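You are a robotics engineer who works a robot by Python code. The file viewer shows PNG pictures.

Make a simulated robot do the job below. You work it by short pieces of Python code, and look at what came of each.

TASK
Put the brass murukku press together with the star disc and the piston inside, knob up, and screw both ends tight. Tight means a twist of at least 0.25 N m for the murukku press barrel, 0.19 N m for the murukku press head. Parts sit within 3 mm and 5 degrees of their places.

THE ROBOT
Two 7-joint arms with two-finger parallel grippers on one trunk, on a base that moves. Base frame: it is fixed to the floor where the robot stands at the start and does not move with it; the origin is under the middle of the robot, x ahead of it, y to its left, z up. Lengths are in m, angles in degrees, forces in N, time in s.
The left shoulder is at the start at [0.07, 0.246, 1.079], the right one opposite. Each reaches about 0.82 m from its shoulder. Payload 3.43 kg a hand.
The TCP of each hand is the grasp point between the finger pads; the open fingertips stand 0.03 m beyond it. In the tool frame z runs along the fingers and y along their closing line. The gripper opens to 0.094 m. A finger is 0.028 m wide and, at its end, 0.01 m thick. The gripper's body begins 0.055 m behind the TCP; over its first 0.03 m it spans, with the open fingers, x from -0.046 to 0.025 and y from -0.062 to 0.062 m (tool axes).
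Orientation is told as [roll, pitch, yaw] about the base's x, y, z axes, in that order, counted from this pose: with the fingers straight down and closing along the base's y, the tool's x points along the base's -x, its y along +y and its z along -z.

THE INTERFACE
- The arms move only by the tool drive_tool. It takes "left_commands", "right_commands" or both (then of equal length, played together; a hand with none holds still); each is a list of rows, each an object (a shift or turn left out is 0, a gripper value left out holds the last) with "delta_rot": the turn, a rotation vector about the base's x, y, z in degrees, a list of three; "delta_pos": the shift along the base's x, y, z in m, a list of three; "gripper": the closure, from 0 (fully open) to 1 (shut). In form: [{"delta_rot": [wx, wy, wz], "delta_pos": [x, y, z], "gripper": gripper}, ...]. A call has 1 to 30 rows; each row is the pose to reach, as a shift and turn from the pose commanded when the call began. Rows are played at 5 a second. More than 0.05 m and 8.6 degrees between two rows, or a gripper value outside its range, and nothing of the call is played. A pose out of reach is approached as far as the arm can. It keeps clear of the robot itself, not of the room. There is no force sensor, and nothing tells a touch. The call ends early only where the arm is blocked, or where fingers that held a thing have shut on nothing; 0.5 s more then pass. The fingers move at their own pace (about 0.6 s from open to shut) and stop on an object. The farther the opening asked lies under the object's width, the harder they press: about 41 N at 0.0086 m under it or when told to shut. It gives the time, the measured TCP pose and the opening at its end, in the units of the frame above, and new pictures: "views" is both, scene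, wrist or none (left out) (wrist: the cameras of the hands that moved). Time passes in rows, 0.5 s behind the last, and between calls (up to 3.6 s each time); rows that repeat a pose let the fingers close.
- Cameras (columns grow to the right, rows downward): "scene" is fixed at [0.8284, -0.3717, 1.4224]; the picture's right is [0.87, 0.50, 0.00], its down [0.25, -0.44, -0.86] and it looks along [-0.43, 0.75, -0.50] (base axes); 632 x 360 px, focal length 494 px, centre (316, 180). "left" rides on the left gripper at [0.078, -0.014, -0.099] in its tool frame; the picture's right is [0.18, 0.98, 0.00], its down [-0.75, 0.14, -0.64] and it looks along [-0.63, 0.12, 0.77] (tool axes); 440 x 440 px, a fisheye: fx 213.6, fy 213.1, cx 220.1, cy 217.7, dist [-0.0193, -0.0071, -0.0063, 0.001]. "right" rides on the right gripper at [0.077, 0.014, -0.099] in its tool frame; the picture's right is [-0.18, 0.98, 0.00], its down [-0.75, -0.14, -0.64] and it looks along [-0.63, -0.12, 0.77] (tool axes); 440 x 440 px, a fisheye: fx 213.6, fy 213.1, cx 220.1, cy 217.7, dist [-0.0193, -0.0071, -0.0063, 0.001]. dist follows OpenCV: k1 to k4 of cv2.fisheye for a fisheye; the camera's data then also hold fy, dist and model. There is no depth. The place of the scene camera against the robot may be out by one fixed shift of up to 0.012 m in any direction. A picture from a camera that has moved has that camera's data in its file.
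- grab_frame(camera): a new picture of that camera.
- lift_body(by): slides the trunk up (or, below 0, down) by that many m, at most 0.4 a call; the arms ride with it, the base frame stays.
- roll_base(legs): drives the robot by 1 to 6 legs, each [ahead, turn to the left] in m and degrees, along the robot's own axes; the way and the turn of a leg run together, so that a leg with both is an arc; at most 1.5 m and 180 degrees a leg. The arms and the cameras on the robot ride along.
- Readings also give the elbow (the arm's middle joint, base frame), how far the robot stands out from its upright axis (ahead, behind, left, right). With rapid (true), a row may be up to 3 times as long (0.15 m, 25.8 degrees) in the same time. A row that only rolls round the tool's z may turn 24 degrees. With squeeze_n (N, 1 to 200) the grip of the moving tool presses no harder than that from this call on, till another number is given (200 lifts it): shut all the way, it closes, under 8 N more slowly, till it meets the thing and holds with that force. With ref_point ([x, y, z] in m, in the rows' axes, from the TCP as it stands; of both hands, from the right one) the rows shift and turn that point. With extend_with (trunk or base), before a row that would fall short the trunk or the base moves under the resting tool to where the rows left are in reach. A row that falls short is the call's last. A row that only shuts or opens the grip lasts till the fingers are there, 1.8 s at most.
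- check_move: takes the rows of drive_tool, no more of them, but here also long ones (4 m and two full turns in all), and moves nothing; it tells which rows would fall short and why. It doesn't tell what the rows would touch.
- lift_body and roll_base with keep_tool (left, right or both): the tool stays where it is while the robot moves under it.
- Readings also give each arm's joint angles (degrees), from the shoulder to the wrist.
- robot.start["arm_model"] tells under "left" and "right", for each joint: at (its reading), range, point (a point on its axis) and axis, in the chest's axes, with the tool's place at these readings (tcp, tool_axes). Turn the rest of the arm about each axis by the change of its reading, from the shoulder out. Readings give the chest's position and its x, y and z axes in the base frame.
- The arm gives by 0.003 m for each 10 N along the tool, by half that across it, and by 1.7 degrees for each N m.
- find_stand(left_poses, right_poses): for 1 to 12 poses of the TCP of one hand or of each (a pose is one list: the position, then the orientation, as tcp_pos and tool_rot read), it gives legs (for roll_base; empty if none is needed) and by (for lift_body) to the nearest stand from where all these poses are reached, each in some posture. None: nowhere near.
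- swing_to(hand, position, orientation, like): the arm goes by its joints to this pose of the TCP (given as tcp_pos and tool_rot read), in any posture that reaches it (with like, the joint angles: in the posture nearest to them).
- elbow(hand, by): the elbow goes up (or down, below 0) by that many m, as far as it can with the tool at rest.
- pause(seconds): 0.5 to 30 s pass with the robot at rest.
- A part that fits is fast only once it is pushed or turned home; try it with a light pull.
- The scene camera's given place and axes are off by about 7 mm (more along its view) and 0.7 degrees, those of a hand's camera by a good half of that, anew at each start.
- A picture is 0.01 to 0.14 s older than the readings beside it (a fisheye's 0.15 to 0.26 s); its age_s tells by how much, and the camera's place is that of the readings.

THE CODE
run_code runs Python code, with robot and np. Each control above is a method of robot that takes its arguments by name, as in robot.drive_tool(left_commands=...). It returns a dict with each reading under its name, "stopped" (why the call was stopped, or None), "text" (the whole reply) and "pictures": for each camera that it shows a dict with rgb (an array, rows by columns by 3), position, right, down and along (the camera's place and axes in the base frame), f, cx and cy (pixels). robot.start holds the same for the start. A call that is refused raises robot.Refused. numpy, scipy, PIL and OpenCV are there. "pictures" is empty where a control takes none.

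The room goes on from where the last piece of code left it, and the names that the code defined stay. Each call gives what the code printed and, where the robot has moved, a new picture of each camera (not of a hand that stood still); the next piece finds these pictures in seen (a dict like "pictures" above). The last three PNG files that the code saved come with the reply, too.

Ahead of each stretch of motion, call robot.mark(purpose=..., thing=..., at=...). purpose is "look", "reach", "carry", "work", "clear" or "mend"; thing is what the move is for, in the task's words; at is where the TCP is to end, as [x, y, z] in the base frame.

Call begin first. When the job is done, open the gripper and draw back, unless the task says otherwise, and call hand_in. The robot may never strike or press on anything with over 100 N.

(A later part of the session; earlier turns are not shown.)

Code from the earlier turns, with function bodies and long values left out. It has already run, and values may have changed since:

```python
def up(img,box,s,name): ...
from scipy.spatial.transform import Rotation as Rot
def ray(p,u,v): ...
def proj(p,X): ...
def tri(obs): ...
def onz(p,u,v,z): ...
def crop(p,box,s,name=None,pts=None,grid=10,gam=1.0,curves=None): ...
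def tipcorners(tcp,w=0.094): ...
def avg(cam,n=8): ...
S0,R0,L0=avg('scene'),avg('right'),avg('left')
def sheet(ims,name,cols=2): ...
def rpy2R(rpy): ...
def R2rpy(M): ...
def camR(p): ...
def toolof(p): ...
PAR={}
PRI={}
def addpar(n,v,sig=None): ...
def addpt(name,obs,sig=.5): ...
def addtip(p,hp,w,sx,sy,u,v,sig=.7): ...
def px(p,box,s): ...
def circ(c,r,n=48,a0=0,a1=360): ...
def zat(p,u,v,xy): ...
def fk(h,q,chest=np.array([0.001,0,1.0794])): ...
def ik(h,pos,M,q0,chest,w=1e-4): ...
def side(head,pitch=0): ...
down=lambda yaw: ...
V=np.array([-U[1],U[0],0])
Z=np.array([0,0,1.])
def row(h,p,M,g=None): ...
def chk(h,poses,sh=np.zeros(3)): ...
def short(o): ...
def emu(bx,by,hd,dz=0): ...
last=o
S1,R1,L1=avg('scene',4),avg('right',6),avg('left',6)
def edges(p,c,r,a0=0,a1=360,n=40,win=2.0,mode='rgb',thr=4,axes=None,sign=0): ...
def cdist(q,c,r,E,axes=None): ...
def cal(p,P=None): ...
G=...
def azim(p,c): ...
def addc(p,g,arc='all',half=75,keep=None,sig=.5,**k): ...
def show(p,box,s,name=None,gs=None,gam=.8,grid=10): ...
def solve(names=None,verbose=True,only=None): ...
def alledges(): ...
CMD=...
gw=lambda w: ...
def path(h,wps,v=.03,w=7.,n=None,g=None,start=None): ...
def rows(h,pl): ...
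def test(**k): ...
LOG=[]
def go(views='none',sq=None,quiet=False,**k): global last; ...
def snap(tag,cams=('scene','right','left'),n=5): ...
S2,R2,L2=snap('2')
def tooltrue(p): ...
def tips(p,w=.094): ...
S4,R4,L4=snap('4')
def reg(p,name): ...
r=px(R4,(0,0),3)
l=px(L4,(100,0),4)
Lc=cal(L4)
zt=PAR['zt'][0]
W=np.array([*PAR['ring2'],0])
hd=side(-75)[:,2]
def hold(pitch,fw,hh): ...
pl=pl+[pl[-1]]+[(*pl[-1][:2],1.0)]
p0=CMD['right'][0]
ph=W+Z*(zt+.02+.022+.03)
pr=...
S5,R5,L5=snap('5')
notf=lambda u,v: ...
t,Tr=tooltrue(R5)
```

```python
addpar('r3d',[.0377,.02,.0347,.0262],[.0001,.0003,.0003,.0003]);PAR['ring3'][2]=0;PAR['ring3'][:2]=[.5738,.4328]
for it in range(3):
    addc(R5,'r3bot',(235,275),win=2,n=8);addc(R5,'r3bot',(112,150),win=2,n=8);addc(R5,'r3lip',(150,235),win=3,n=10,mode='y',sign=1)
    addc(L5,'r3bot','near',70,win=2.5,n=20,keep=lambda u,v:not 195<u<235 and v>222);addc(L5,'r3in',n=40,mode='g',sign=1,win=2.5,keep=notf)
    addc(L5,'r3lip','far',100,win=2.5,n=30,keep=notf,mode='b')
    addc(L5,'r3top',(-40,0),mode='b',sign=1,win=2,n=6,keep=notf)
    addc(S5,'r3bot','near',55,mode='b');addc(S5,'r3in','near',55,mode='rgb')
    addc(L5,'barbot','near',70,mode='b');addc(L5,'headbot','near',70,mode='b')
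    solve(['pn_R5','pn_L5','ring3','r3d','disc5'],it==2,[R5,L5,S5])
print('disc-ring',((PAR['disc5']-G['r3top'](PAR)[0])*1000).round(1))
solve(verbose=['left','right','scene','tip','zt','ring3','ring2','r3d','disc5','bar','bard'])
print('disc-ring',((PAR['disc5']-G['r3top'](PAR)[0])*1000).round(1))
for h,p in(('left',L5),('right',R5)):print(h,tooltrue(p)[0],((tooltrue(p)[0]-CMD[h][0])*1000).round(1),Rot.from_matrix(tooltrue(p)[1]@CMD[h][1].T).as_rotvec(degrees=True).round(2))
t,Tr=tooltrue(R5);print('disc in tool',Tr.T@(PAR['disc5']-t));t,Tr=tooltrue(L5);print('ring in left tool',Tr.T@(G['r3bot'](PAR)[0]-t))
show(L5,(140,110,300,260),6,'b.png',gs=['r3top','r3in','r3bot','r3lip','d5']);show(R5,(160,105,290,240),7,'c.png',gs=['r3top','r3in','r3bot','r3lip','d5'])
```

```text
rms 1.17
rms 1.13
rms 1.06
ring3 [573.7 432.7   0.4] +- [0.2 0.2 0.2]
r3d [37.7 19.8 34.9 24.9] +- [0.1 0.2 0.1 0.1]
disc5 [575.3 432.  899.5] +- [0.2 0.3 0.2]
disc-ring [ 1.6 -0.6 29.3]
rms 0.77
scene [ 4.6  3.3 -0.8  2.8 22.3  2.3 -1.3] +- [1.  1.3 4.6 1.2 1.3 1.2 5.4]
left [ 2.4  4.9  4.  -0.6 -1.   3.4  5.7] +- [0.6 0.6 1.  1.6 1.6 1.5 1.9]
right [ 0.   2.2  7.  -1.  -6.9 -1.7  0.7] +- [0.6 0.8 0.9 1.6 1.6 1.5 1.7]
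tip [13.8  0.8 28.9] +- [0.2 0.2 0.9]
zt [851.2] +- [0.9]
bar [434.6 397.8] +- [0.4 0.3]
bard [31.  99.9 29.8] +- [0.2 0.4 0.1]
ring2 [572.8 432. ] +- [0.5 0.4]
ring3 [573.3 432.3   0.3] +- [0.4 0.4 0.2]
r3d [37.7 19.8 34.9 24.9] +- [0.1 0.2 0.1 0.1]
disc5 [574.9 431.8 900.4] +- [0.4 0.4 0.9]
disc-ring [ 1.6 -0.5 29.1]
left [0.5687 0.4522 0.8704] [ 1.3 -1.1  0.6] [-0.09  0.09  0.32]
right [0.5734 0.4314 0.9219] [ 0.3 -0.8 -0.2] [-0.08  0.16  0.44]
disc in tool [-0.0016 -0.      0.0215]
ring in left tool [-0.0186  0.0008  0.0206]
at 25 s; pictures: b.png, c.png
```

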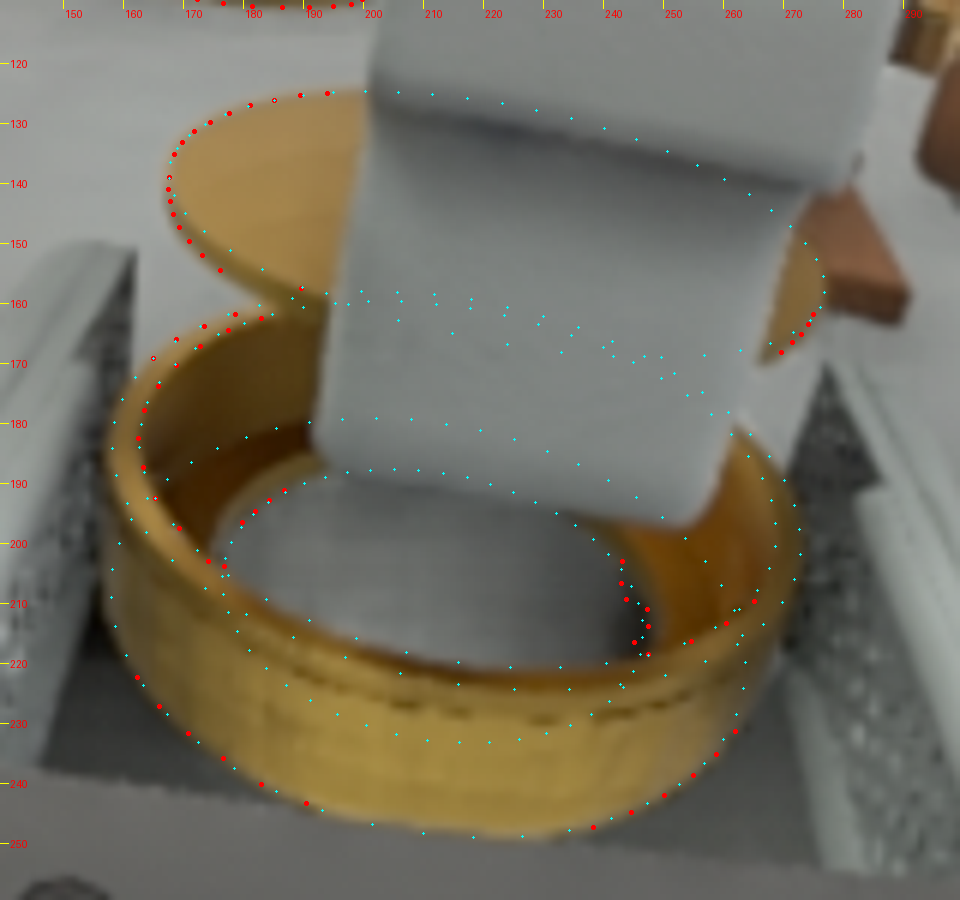

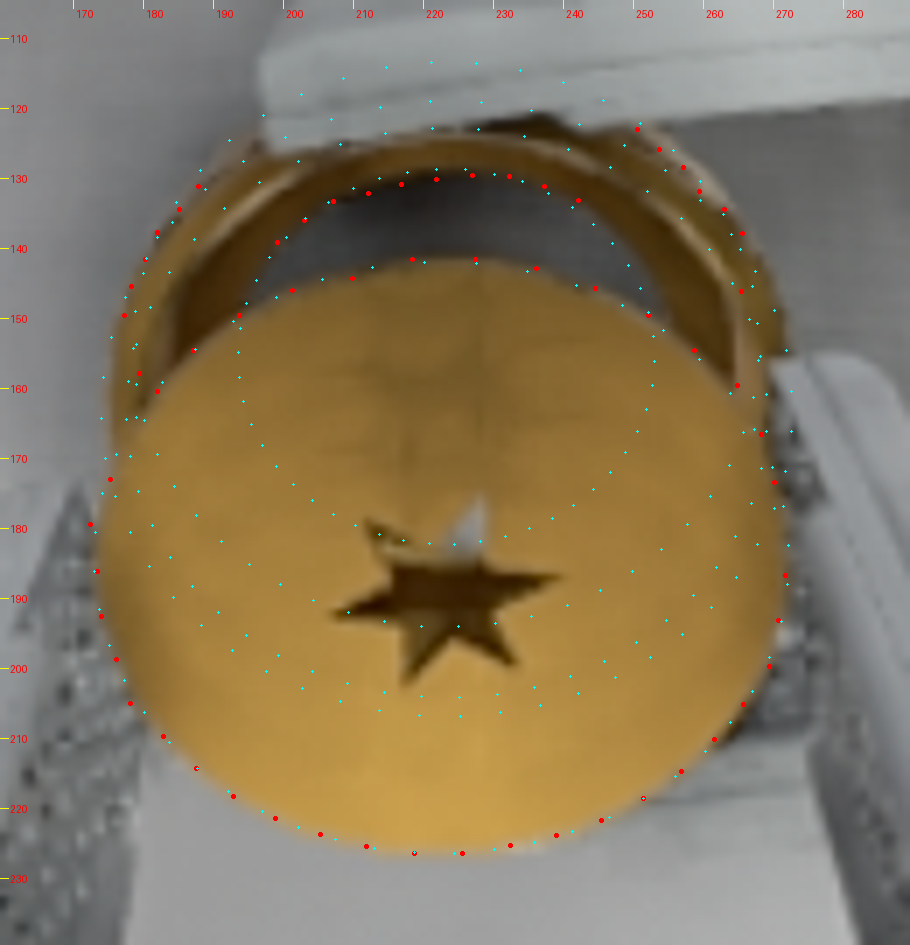

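```python
pt=CMD['right'][0]+[-.0016,.0006,-.020]
robot.mark(purpose='carry',thing='star disc',at=[float(x) for x in pt])
go(right=path('right',[(pt,down(15))],n=4))
S6,R6,L6=snap('6')
dT=tooltrue(R5)[1].T@(PAR['disc5']-tooltrue(R5)[0])
addpar('disc6',PAR['disc5']+[-.0016,.0006,-.020]);G['d6']=lambda P:(P['disc6'],P['discr'][0]);G['d6b']=lambda P:(P['disc6']-[0,0,P['discth'][0]],P['discr'][0])
def same(p,q):
    # a picture from a hand that stood still keeps the earlier fitted pose
    for k in('position','right','down','along'):p[k]=q[k]
    PAR[p['pn']]=PAR[q['pn']].copy();PRI[p['pn']]=(PAR[q['pn']].copy(),np.array([.0004]*3+[.001]*3))
same(L6,L5)
for it in range(3):
    addc(R6,'sieve',win=3);addc(R6,'headbot','near',60,mode='y',sign=-1);addc(R6,'d6',win=2.5,n=40)
    solve(['pn_R6','disc6'],False,[R6])
print(PAR['disc6']-G['r3top'](PAR)[0])
show(L6,(140,110,300,260),6,'b.png',gs=['r3in','r3bot','d6']);show(R6,(160,105,290,240),7,'c.png',gs=['r3in','r3bot','d6'])
```

```text
right t 26.7 [0.5707, 0.4326, 0.9015] [-0.1, 0.2, 15.4] err mm [-0.8 -0.2 -0.6] deg [-0.15  0.17  0.4 ] w 0.0635 q [119.4, -17.1, 43.1, 58.0, -8.9, -80.7, 65.1] chest z 1.079
right cam-tool [0.5719 0.4326 0.9025] err mm [ 0.5 -0.2  0.5] deg [-0.14  0.18  0.39]
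left cam-tool [0.5686 0.4513 0.8708] err mm [ 1.2 -2.   1. ] deg [0.04 0.15 0.28]
rms 0.95
rms 0.88
rms 0.88
[-0.0006  0.0008  0.01  ]
at 27 s; pictures: scene, right, b.png, c.png
```

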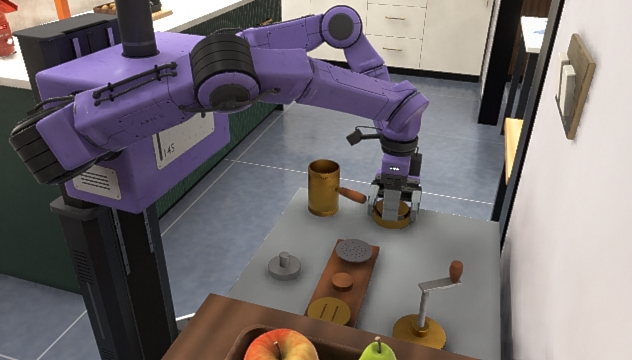

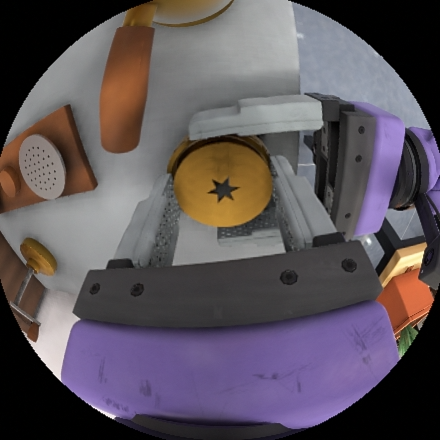

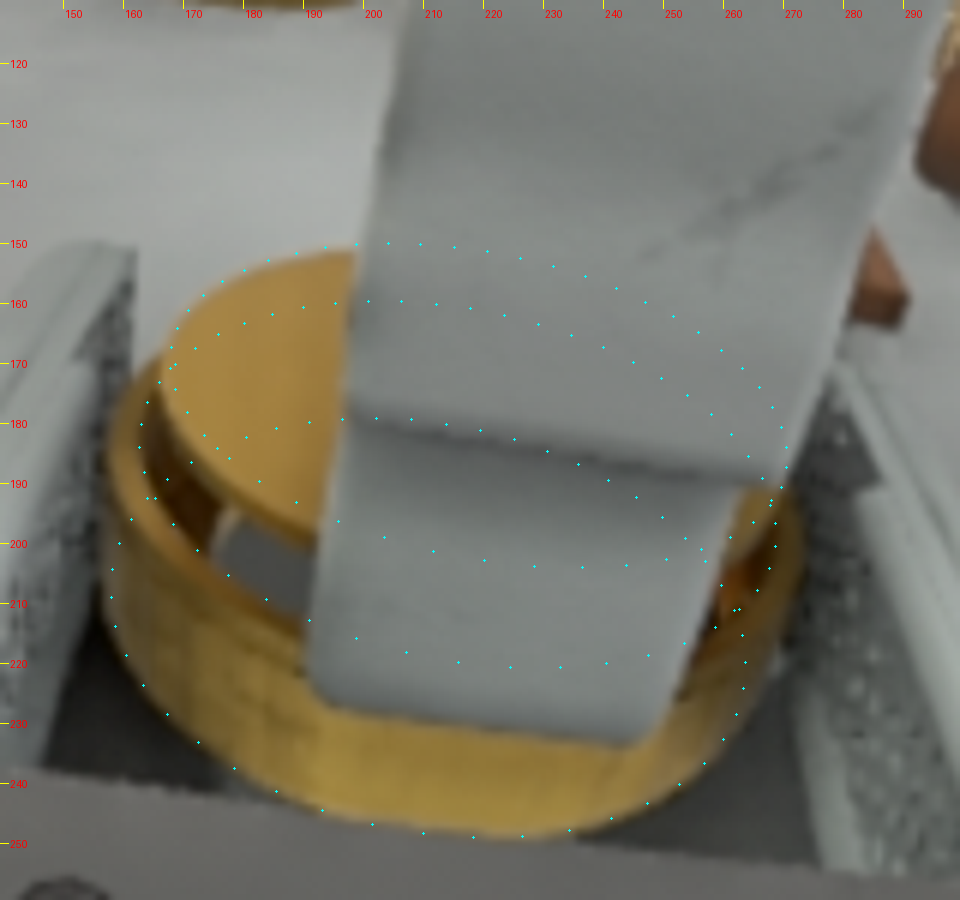

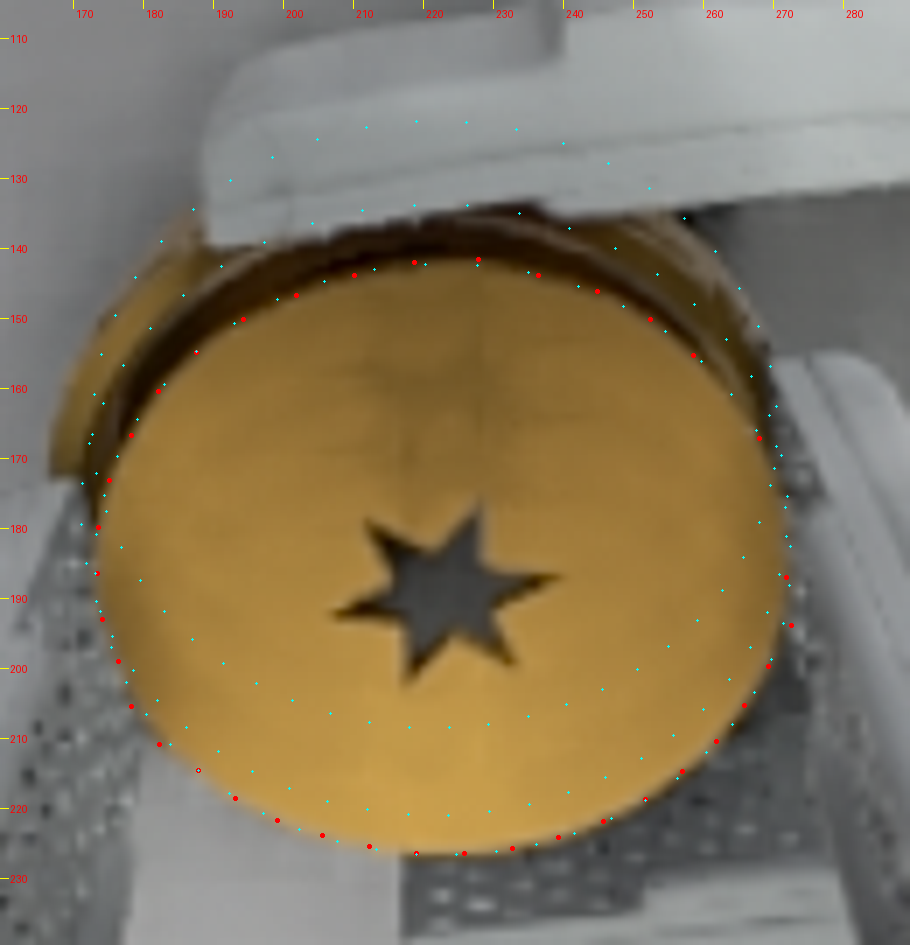

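```python
robot.mark(purpose='clear',thing='star disc',at=[float(x) for x in CMD['right'][0]])
go(right=[(*CMD['right'],gw(.085))])
S7,R7,L7=snap('7');same(L7,L5);same(R7,R6)
addpar('disc7',[*PAR['ring3'][:2],PAR['zt'][0]+.0055]);G['d7']=lambda P:(P['disc7'],P['discr'][0])
show(L7,(140,110,300,260),6,'b.png',gs=['d7']);show(R7,(160,105,290,240),7,'c.png',gs=['d7']);show(S7,(360,180,430,240),12,'a.png',gs=['d7'])
```

```text
right t 27.2 [0.571, 0.4328, 0.9013] [-0.1, 0.1, 14.8] err mm [-0.5 -0.  -0.8] deg [-0.12  0.07 -0.2 ] w 0.0849 q [119.4, -17.2, 43.0, 57.8, -8.7, -80.8, 65.5] chest z 1.079
right cam-tool [0.573  0.4332 0.9018] err mm [ 1.5  0.4 -0.3] deg [-0.18  0.09 -0.05]
left cam-tool [0.5685 0.4513 0.8707] err mm [ 1.1 -1.9  0.9] deg [0.06 0.17 0.29]
at 27 s; pictures: scene, right, b.png, c.png, a.png
```

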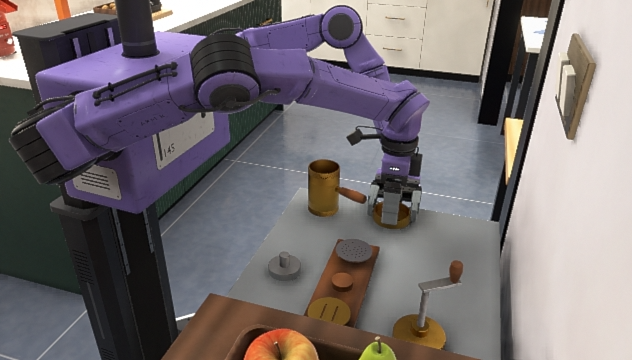

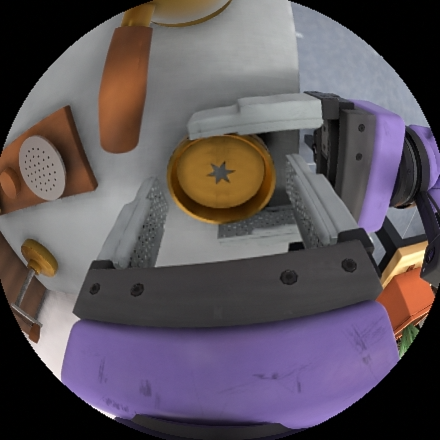

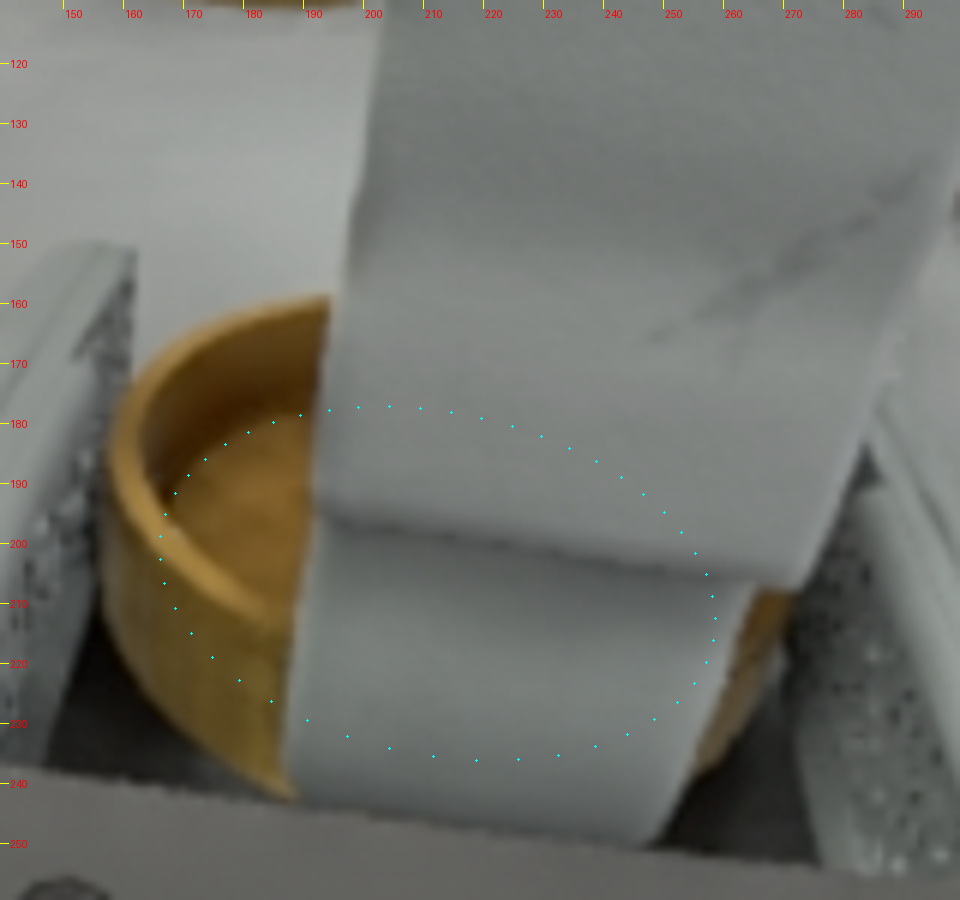

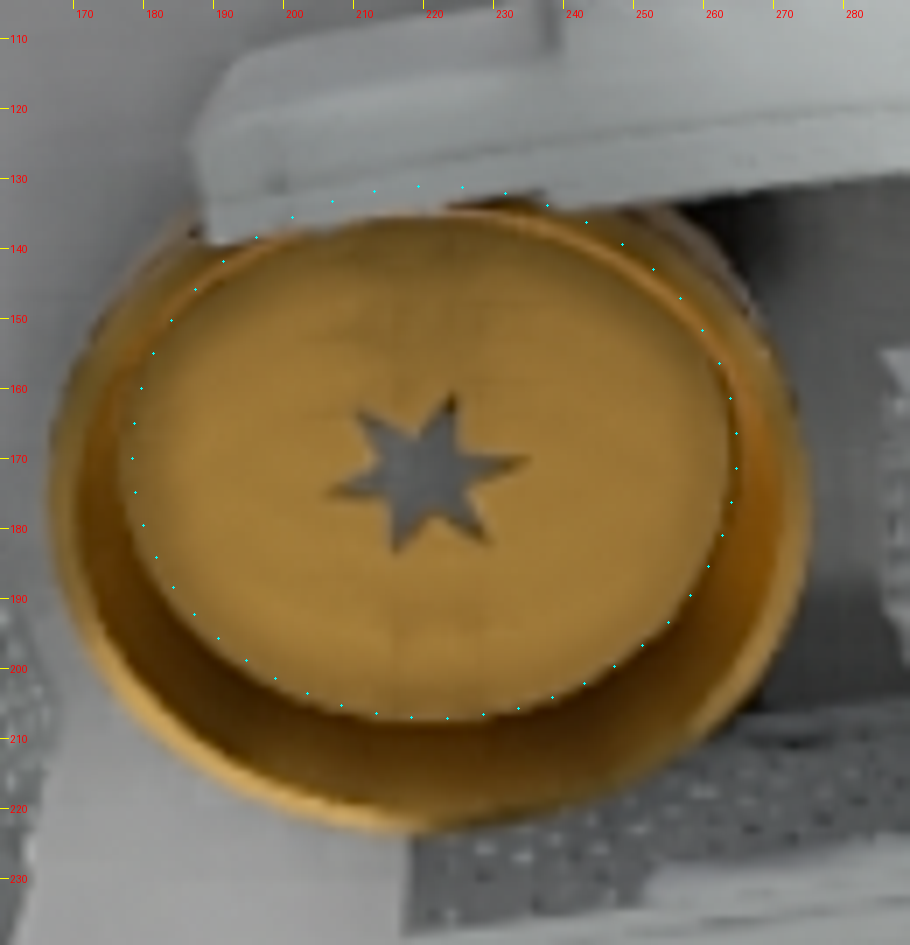

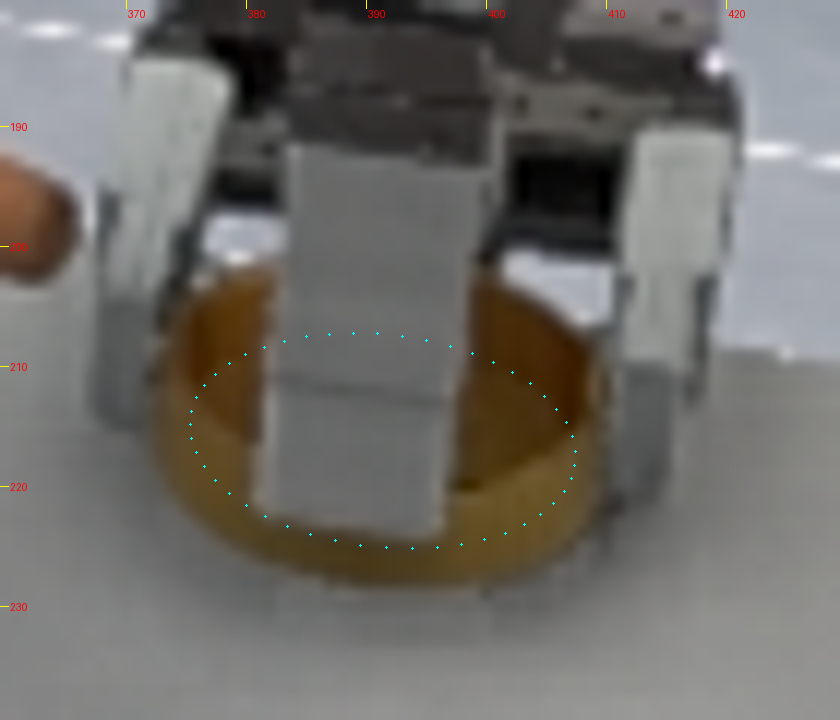

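```python
def rows(h,pl):
    out=[];prev=np.zeros(3)
    for p,M,g in pl:
        r=row(h,p,M,g);v=np.array(r['delta_rot']);n=np.linalg.norm(v)
        ax=v/n if n>1e-6 else (prev/max(np.linalg.norm(prev),1e-9))
        v=min([v+k*360*ax for k in(-2,-1,0,1,2)],key=lambda x:np.linalg.norm(x-prev));prev=v;r['delta_rot']=[float(x) for x in v];out.append(r)
    return out
def go(views='none',sq=None,quiet=False,rapid=False,**k):
    global last
    n=max(len(pl) for pl in k.values())
    for h in k:k[h]=list(k[h])+[k[h][-1]]*(n-len(k[h]))
    a={h+'_commands':rows(h,pl) for h,pl in k.items()}
    if sq:a['squeeze_n']=sq
    if rapid:a['rapid']=True
    last=robot.drive_tool(views=views,**a);LOG.append({x:y for x,y in last.items() if x!='pictures'})
    for h,pl in k.items():CMD[h]=[np.array(pl[-1][0]),pl[-1][1]]
    if last['stopped'] or 'short' in last['text']:
        print('!!',last['text']);raise RuntimeError('stopped')
    if not quiet:
        for h in k:
            e=Rot.from_matrix(rpy2R(last[h+'_tool_rot'])@CMD[h][1].T).as_rotvec(degrees=True)
            print(h,'t',last['t'],last[h+'_tcp_pos'],last[h+'_tool_rot'],'err mm',((np.array(last[h+'_tcp_pos'])-CMD[h][0])*1000).round(1),'deg',e.round(2),'w',last[h+'_width'],'q',last[h+'_joint angles'],'chest z',last['chest position'][2])
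    return last
zt=PAR['zt'][0];W=np.array([*PAR['ring3'][:2],0]);B=np.array([*PAR['bar'],0]);TIP=PAR['tip'][2]
zg=zt+.1-.021+TIP
for Y in(245,235,225):
    ps=[(W+Z*.96,down(25)),((W+B)/2+Z*1.0,down(130)),(B+Z*.997,down(Y)),(B+Z*zg,down(Y)),(B+Z*(zg+.05),down(Y)),(W+Z*(zg+.05),down(Y)),(W+Z*(zg+.012),down(Y))]+[(W+Z*(zg+.012),down(y)) for y in(120,0,-60,-70,-80,-88)]
    print(Y,test(right=[(p,M,None) for p,M in ps]))
```

```text
245 every row is in reach
235 every row is in reach
225 every row is in reach
at 27 s; pictures: scene
```

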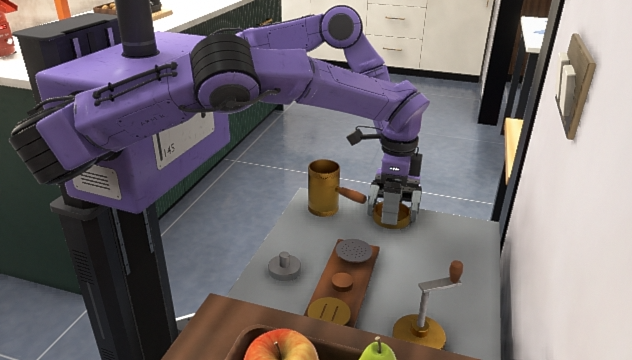

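```python
Y=240;p0=CMD['right'][0]
pr=path('right',[(p0+Z*.035,down(18)),(W*.9+B*.1+Z*.985,down(70)),(W*.45+B*.55+Z*1.005,down(160)),(B+Z*.994,down(Y))],v=.022,w=12)
print(len(pr),test(right=pr))
robot.mark(purpose='reach',thing='murukku press barrel',at=[float(x) for x in B+Z*zg])
go(right=pr,rapid=True)
S8,R8,L8=snap('8');same(L8,L5)
for it in range(3):
    addc(R8,'barin',win=3.5 if it==0 else 2,mode='g',sign=1);addc(R8,'barbot','near',55,win=3,mode='b');addc(R8,'sieve',win=3)
    solve(['pn_R8'],False,[R8])
t,Tr=tooltrue(R8);print(t,(t-CMD['right'][0])*1000,'barrel in tool',Tr.T@(G['bartop'](PAR)[0]-t))
show(R8,(0,0,440,300),3,'a.png',gs=['barin','barbot','sieve','r3top']);show(L8,(130,40,440,290),4,'b.png',gs=['d7','r3in','barbot'])
```

```text
24 every row is in reach
right t 32.6 [0.4349, 0.3974, 0.9931] [-0.1, 0.2, -119.8] err mm [ 0.3 -0.4 -0.9] deg [ 0.22 -0.01  0.2 ] w 0.0849 q [101.7, 7.8, 95.8, 94.7, -37.9, -118.3, -104.6] chest z 1.0783
right cam-tool [0.4367 0.3967 0.994 ] err mm [ 2.1 -1.1 -0. ] deg [ 0.3  -0.03  0.06]
left cam-tool [0.5686 0.4514 0.8704] err mm [ 1.2 -1.8  0.6] deg [0.06 0.15 0.28]
rms 1.51
rms 1.05
rms 1.13
[0.434  0.3963 0.9923] [-0.5803 -1.5076 -1.6794] barrel in tool [ 0.0013 -0.0003  0.0412]
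at 33 s; pictures: scene, right, a.png, b.png
```

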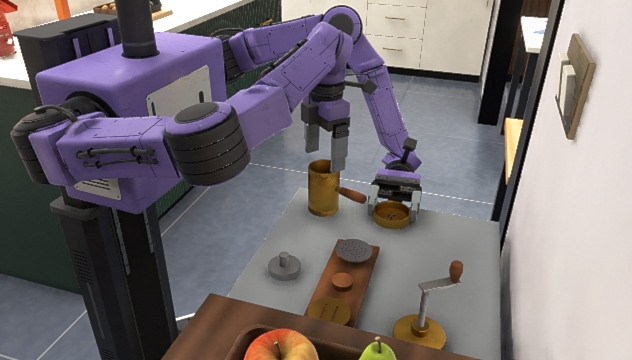

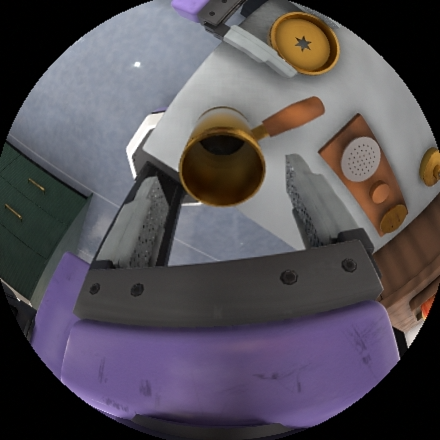

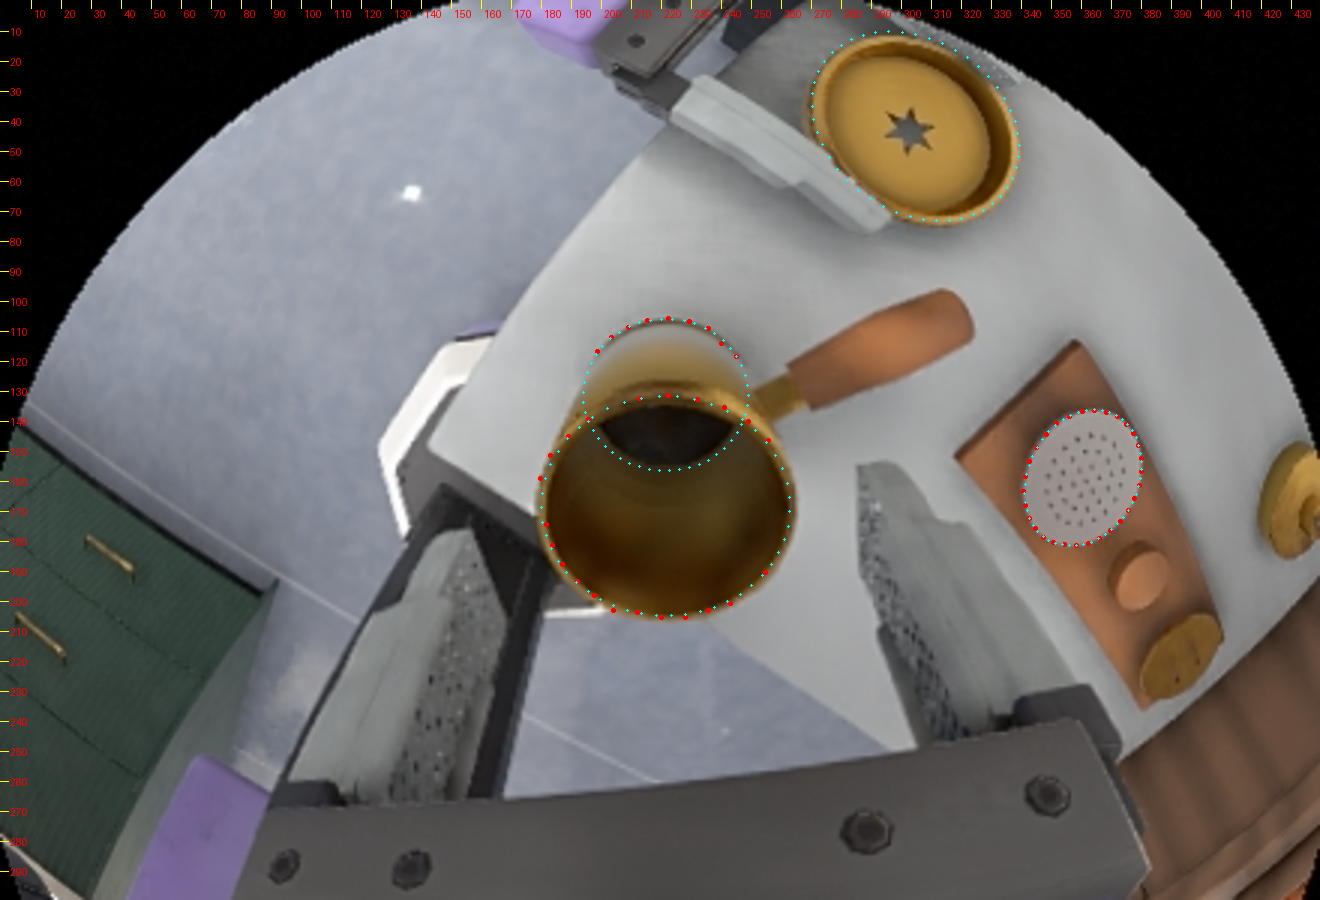

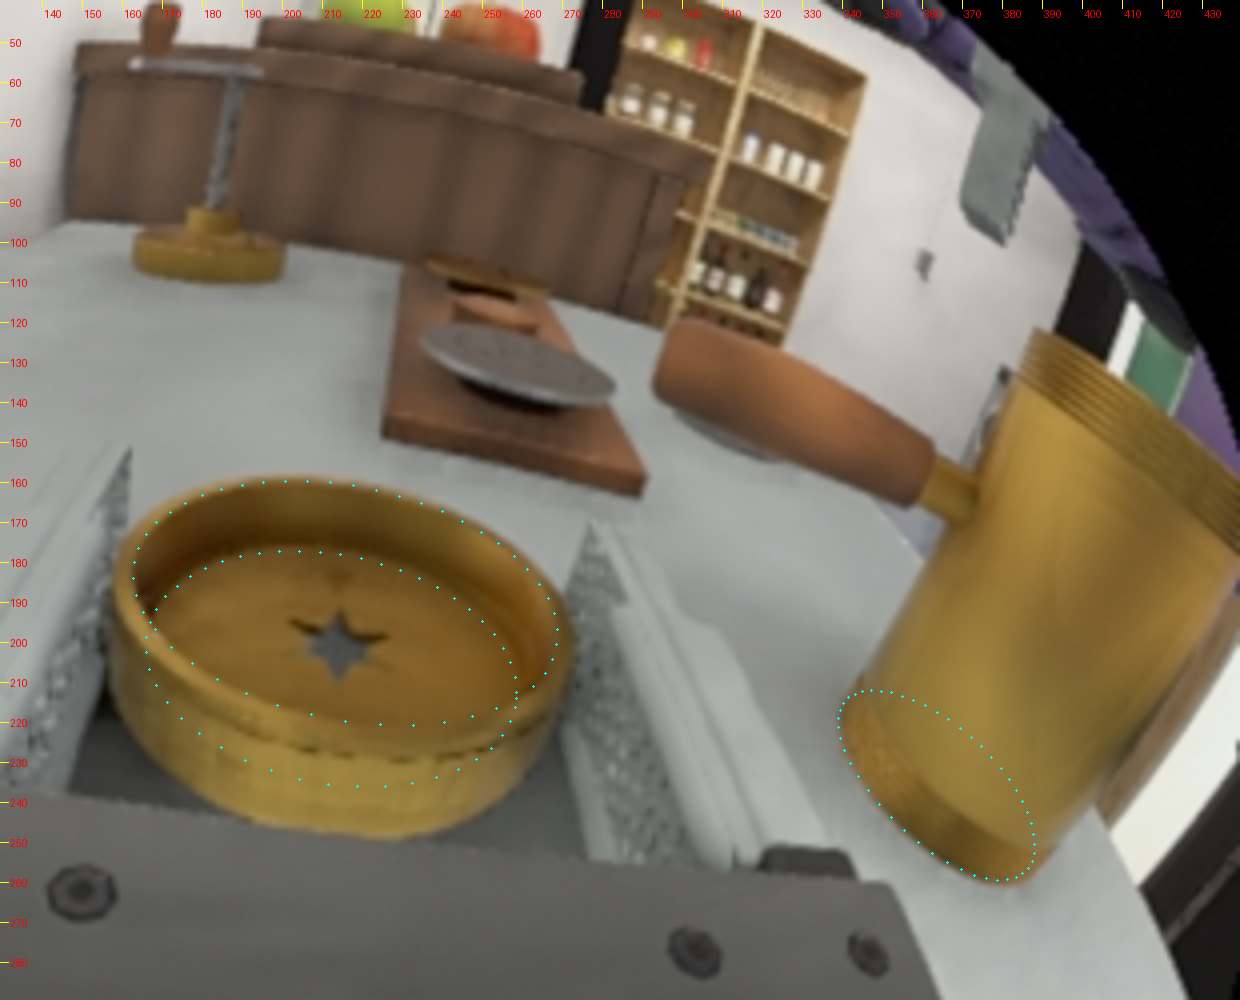

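```python
print(last['right_elbow'],last['left_elbow'])
r=px(R8,(0,0),3)
addpt('rk1',[r(956,457)]);addpt('rk2',[r(1079,340)],.8)
for it in range(2):
    addc(R8,'r3in','far',60,mode='g',sign=1);addc(R8,'r3top','far',50,mode='b',sign=1)
    addc(R7,'r3in','far',100,mode='g',sign=1);addc(R7,'sieve');addc(R7,'headbot','near',60,mode='b');addc(R7,'r3top',(270,330),mode='b',sign=1)
    addc(R8,'barin','near',60,win=2,mode='g',sign=1);addc(R8,'bartop','far',110,win=2,mode='y',sign=-1,keep=lambda u,v:u>200)
    solve(verbose=['left','right','tip','zt','ring3','r3d','bar','bard'] if it else False)
t,Tr=tooltrue(R8);print(t,(t-CMD['right'][0])*1000,'barrel in tool',Tr.T@(G['bartop'](PAR)[0]-t),Rot.from_matrix(Tr@CMD['right'][1].T).as_rotvec(degrees=True))
for p in(R0,R1,R2,R4,R5,R6,R7,R8):print(p['name'],(PAR[p['pn']]*1000).round(1))
```

```text
[0.4399, 0.0626, 1.1407] [0.3423, 0.6498, 1.1607]
rms 0.81
rms 0.81
left [ 2.4  4.7  4.4 -0.9 -1.4  3.4  5.8] +- [0.6 0.6 1.  1.6 1.5 1.5 1.8]
right [-0.4  1.4  7.2 -2.9 -5.9 -1.3 -0.8] +- [0.4 0.6 0.8 1.3 1.3 1.2 1.4]
tip [13.8  0.8 29.1] +- [0.2 0.2 0.8]
zt [850.8] +- [0.9]
bar [435.  397.9] +- [0.3 0.3]
bard [ 30.6 100.2  30.1] +- [0.1 0.4 0.1]
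ring3 [573.1 431.7   0.3] +- [0.3 0.3 0.2]
r3d [37.7 19.8 34.9 24.9] +- [0.1 0.2 0.1 0.1]
[0.4348 0.3962 0.9932] [ 0.1682 -1.6362 -0.7564] barrel in tool [ 0.0013 -0.0006  0.0423] [ 0.3098 -0.0336  0.2874]
R0 [-0.3  0.8  0.  -6.1  1.2  0.3]
R1 [-0.5 -0.3  0.1  0.2 -0.1 -1.9]
R2 [ 1.4  0.3 -0.  -0.6 -0.3 -0.3]
R4 [-0.1  1.5 -0.3  1.1  0.4  0.2]
R5 [ 0.7  0.4 -0.2  1.4  2.   3.4]
R6 [-0.4 -0.2  0.2  1.2  0.1  0.2]
R7 [-1.3  0.3  0.1  0.8 -1.4 -1.7]
R8 [-2.2 -0.3 -0.7  0.2 -0.1  4. ]
at 33 s; pictures: none, as the robot has not moved
```

```python
pb=CMD['right'][0]+[.0002,.0014,0];pb[2]=zg
go(right=path('right',[(pb,down(Y))],n=5,g=gw(.078))+[(pb,down(Y),1.0)],sq=13)
S9,R9,L9=snap('9');same(L9,L5)
addpar('bar9',[*PAR['bar'],PAR['zt'][0],0,0])
def barc(n,hgt,r):
    def f(P):
        b=P[n];return (b[:3]+hgt*np.array([b[3],b[4],1]),r if not callable(r) else r(P))
    return f
show(R9,(130,70,330,270),5,'a.png',gs=['barin','barbot']);show(L9,(280,60,440,290),5,'b.png',gs=['bartop','barbot']);show(S9,(290,130,380,230),8,'c.png',gs=['bartop','barbot'])
```

```text
right t 36.1 [0.4356, 0.3998, 0.9587] [0.0, 0.0, -119.8] err mm [ 0.8  0.6 -0.4] deg [0.  0.  0.2] w 0.0638 q [96.7, 7.6, 94.8, 95.8, -43.6, -116.8, -104.8] chest z 1.0785
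right cam-tool [0.4365 0.3981 0.9588] err mm [ 1.7 -1.2 -0.3] deg [-0.05  0.18  0.19]
left cam-tool [0.569  0.4523 0.8702] err mm [ 1.5 -0.9  0.4] deg [0.04 0.21 0.3 ]
at 36 s; pictures: scene, right, a.png, b.png, c.png
```

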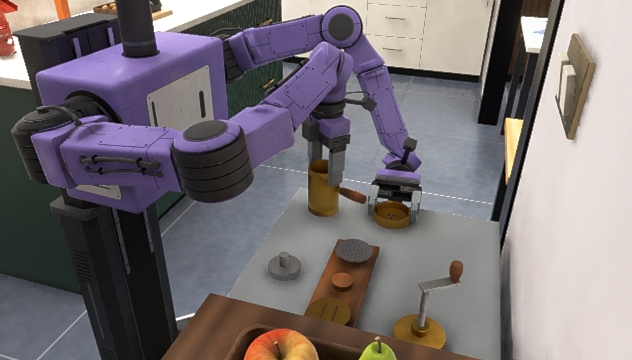

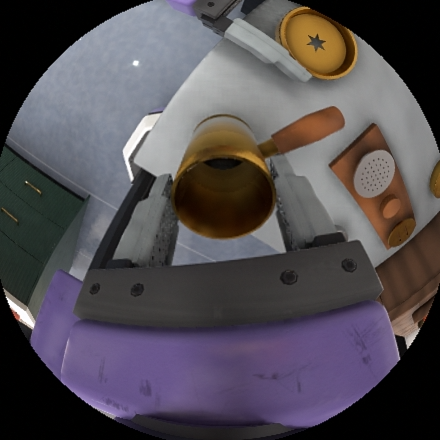

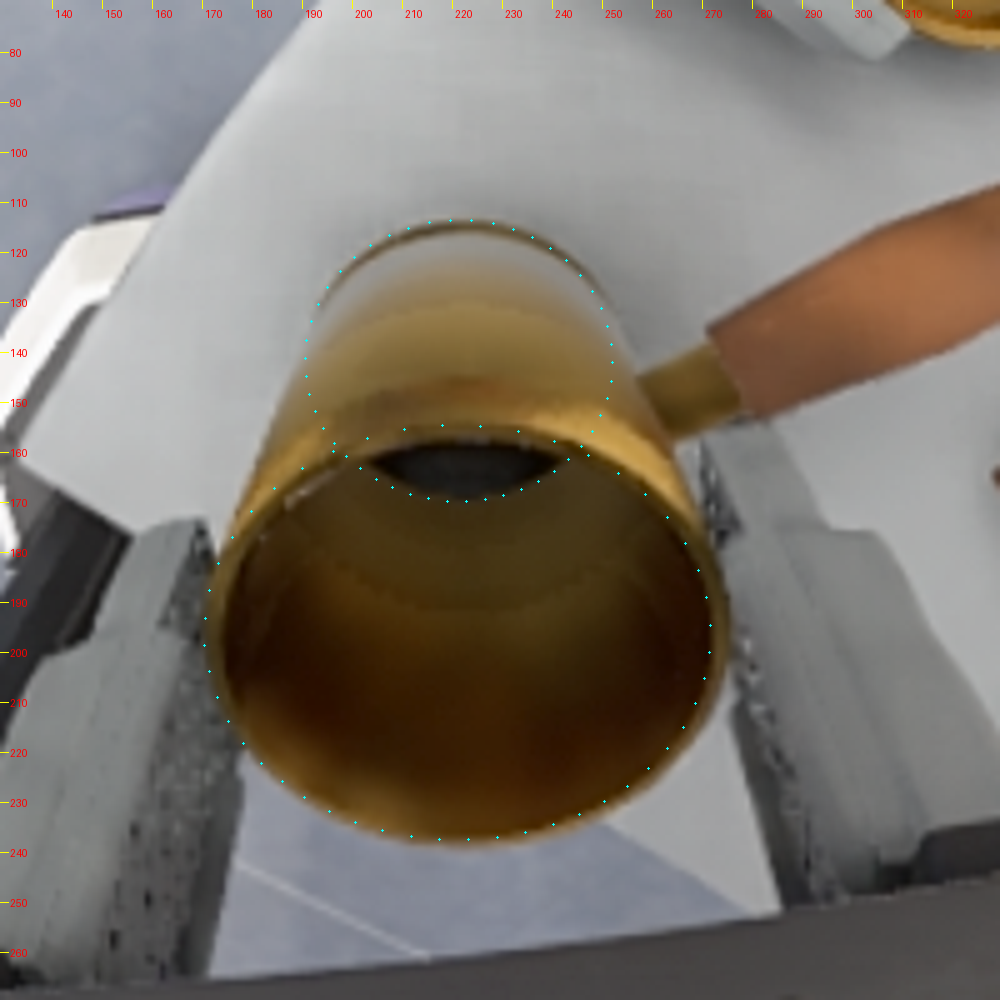

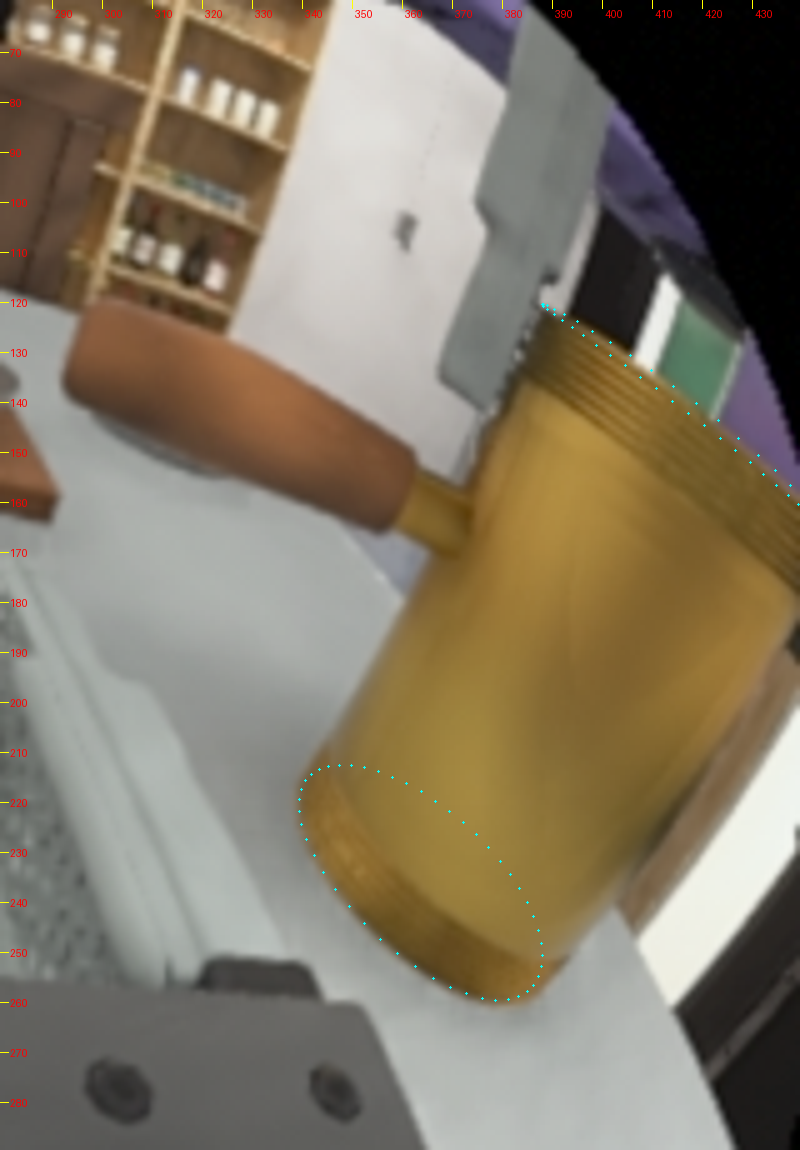

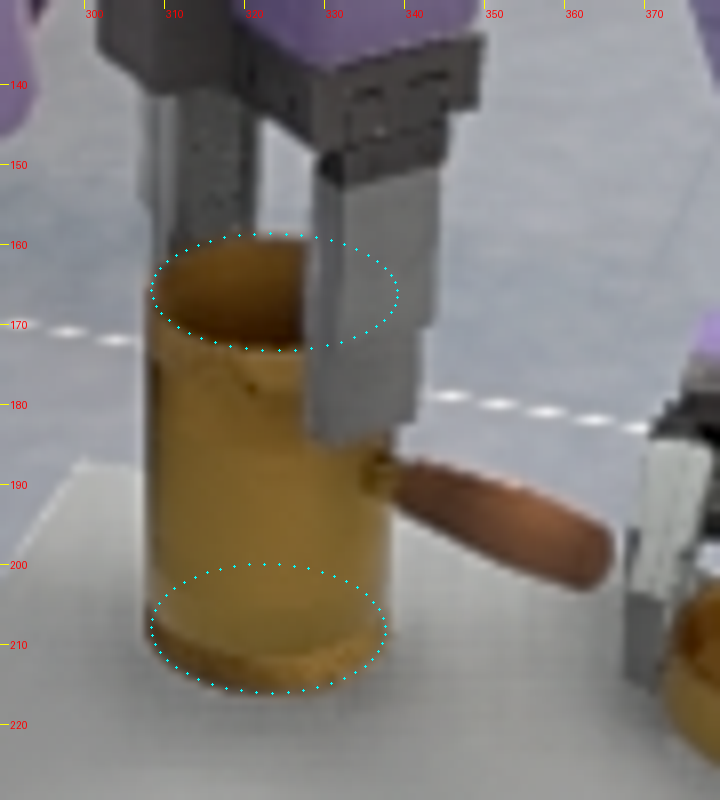

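```python
zt=PAR['zt'][0];W=np.array([*PAR['ring3'][:2],0]);B=np.array([*PAR['bar'],0])
p0=CMD['right'][0].copy();d=W-B;pt=p0+d+Z*.027
robot.mark(purpose='carry',thing='murukku press barrel',at=[float(x) for x in pt-Z*.015])
pr=path('right',[(p0+d*.08+Z*.035,down(Y)),(p0+d*.4+Z*.052,down(Y)),(p0+d*.97+Z*.047,down(Y)),(pt,down(Y))],v=.016)
go(right=pr)
S10,R10,L10=snap('10');same(L10,L5)
print('in-hand change',np.abs(R10['flt'][160:235,180:265].mean(2)-R9['flt'][160:235,180:265].mean(2)).mean())
addpar('b10',[W[0],W[1],zt+.026,0,0]);addpar('bd',[.032,.1,.0292])
G['b10bot']=barc('b10',0,lambda P:P['bd'][0]);G['b10top']=barc('b10',.1,lambda P:P['bd'][0]);G['b10in']=barc('b10',.1,lambda P:P['bd'][2])
gs=['b10bot','b10top','r3in']
show(R10,(130,70,330,270),5,'a.png',gs=gs);show(L10,(100,20,330,260),4,'b.png',gs=gs);show(S10,(350,130,460,240),8,'c.png',gs=gs)
```

```text
right t 39.3 [0.5752, 0.4333, 0.9865] [0.1, 0.1, -119.8] err mm [2.3 0.2 0.4] deg [ 0.04 -0.14  0.2 ] w 0.0638 q [97.4, -7.2, 97.8, 53.2, -45.0, -124.2, -128.4] chest z 1.0794
right cam-tool [0.5759 0.4326 0.9881] err mm [ 3.  -0.5  2. ] deg [-0.03 -0.03  0.19]
left cam-tool [0.5691 0.4522 0.8701] err mm [ 1.7 -1.   0.3] deg [0.05 0.23 0.3 ]
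in-hand change 7.0336943
at 39 s; pictures: scene, right, a.png, b.png, c.png
```

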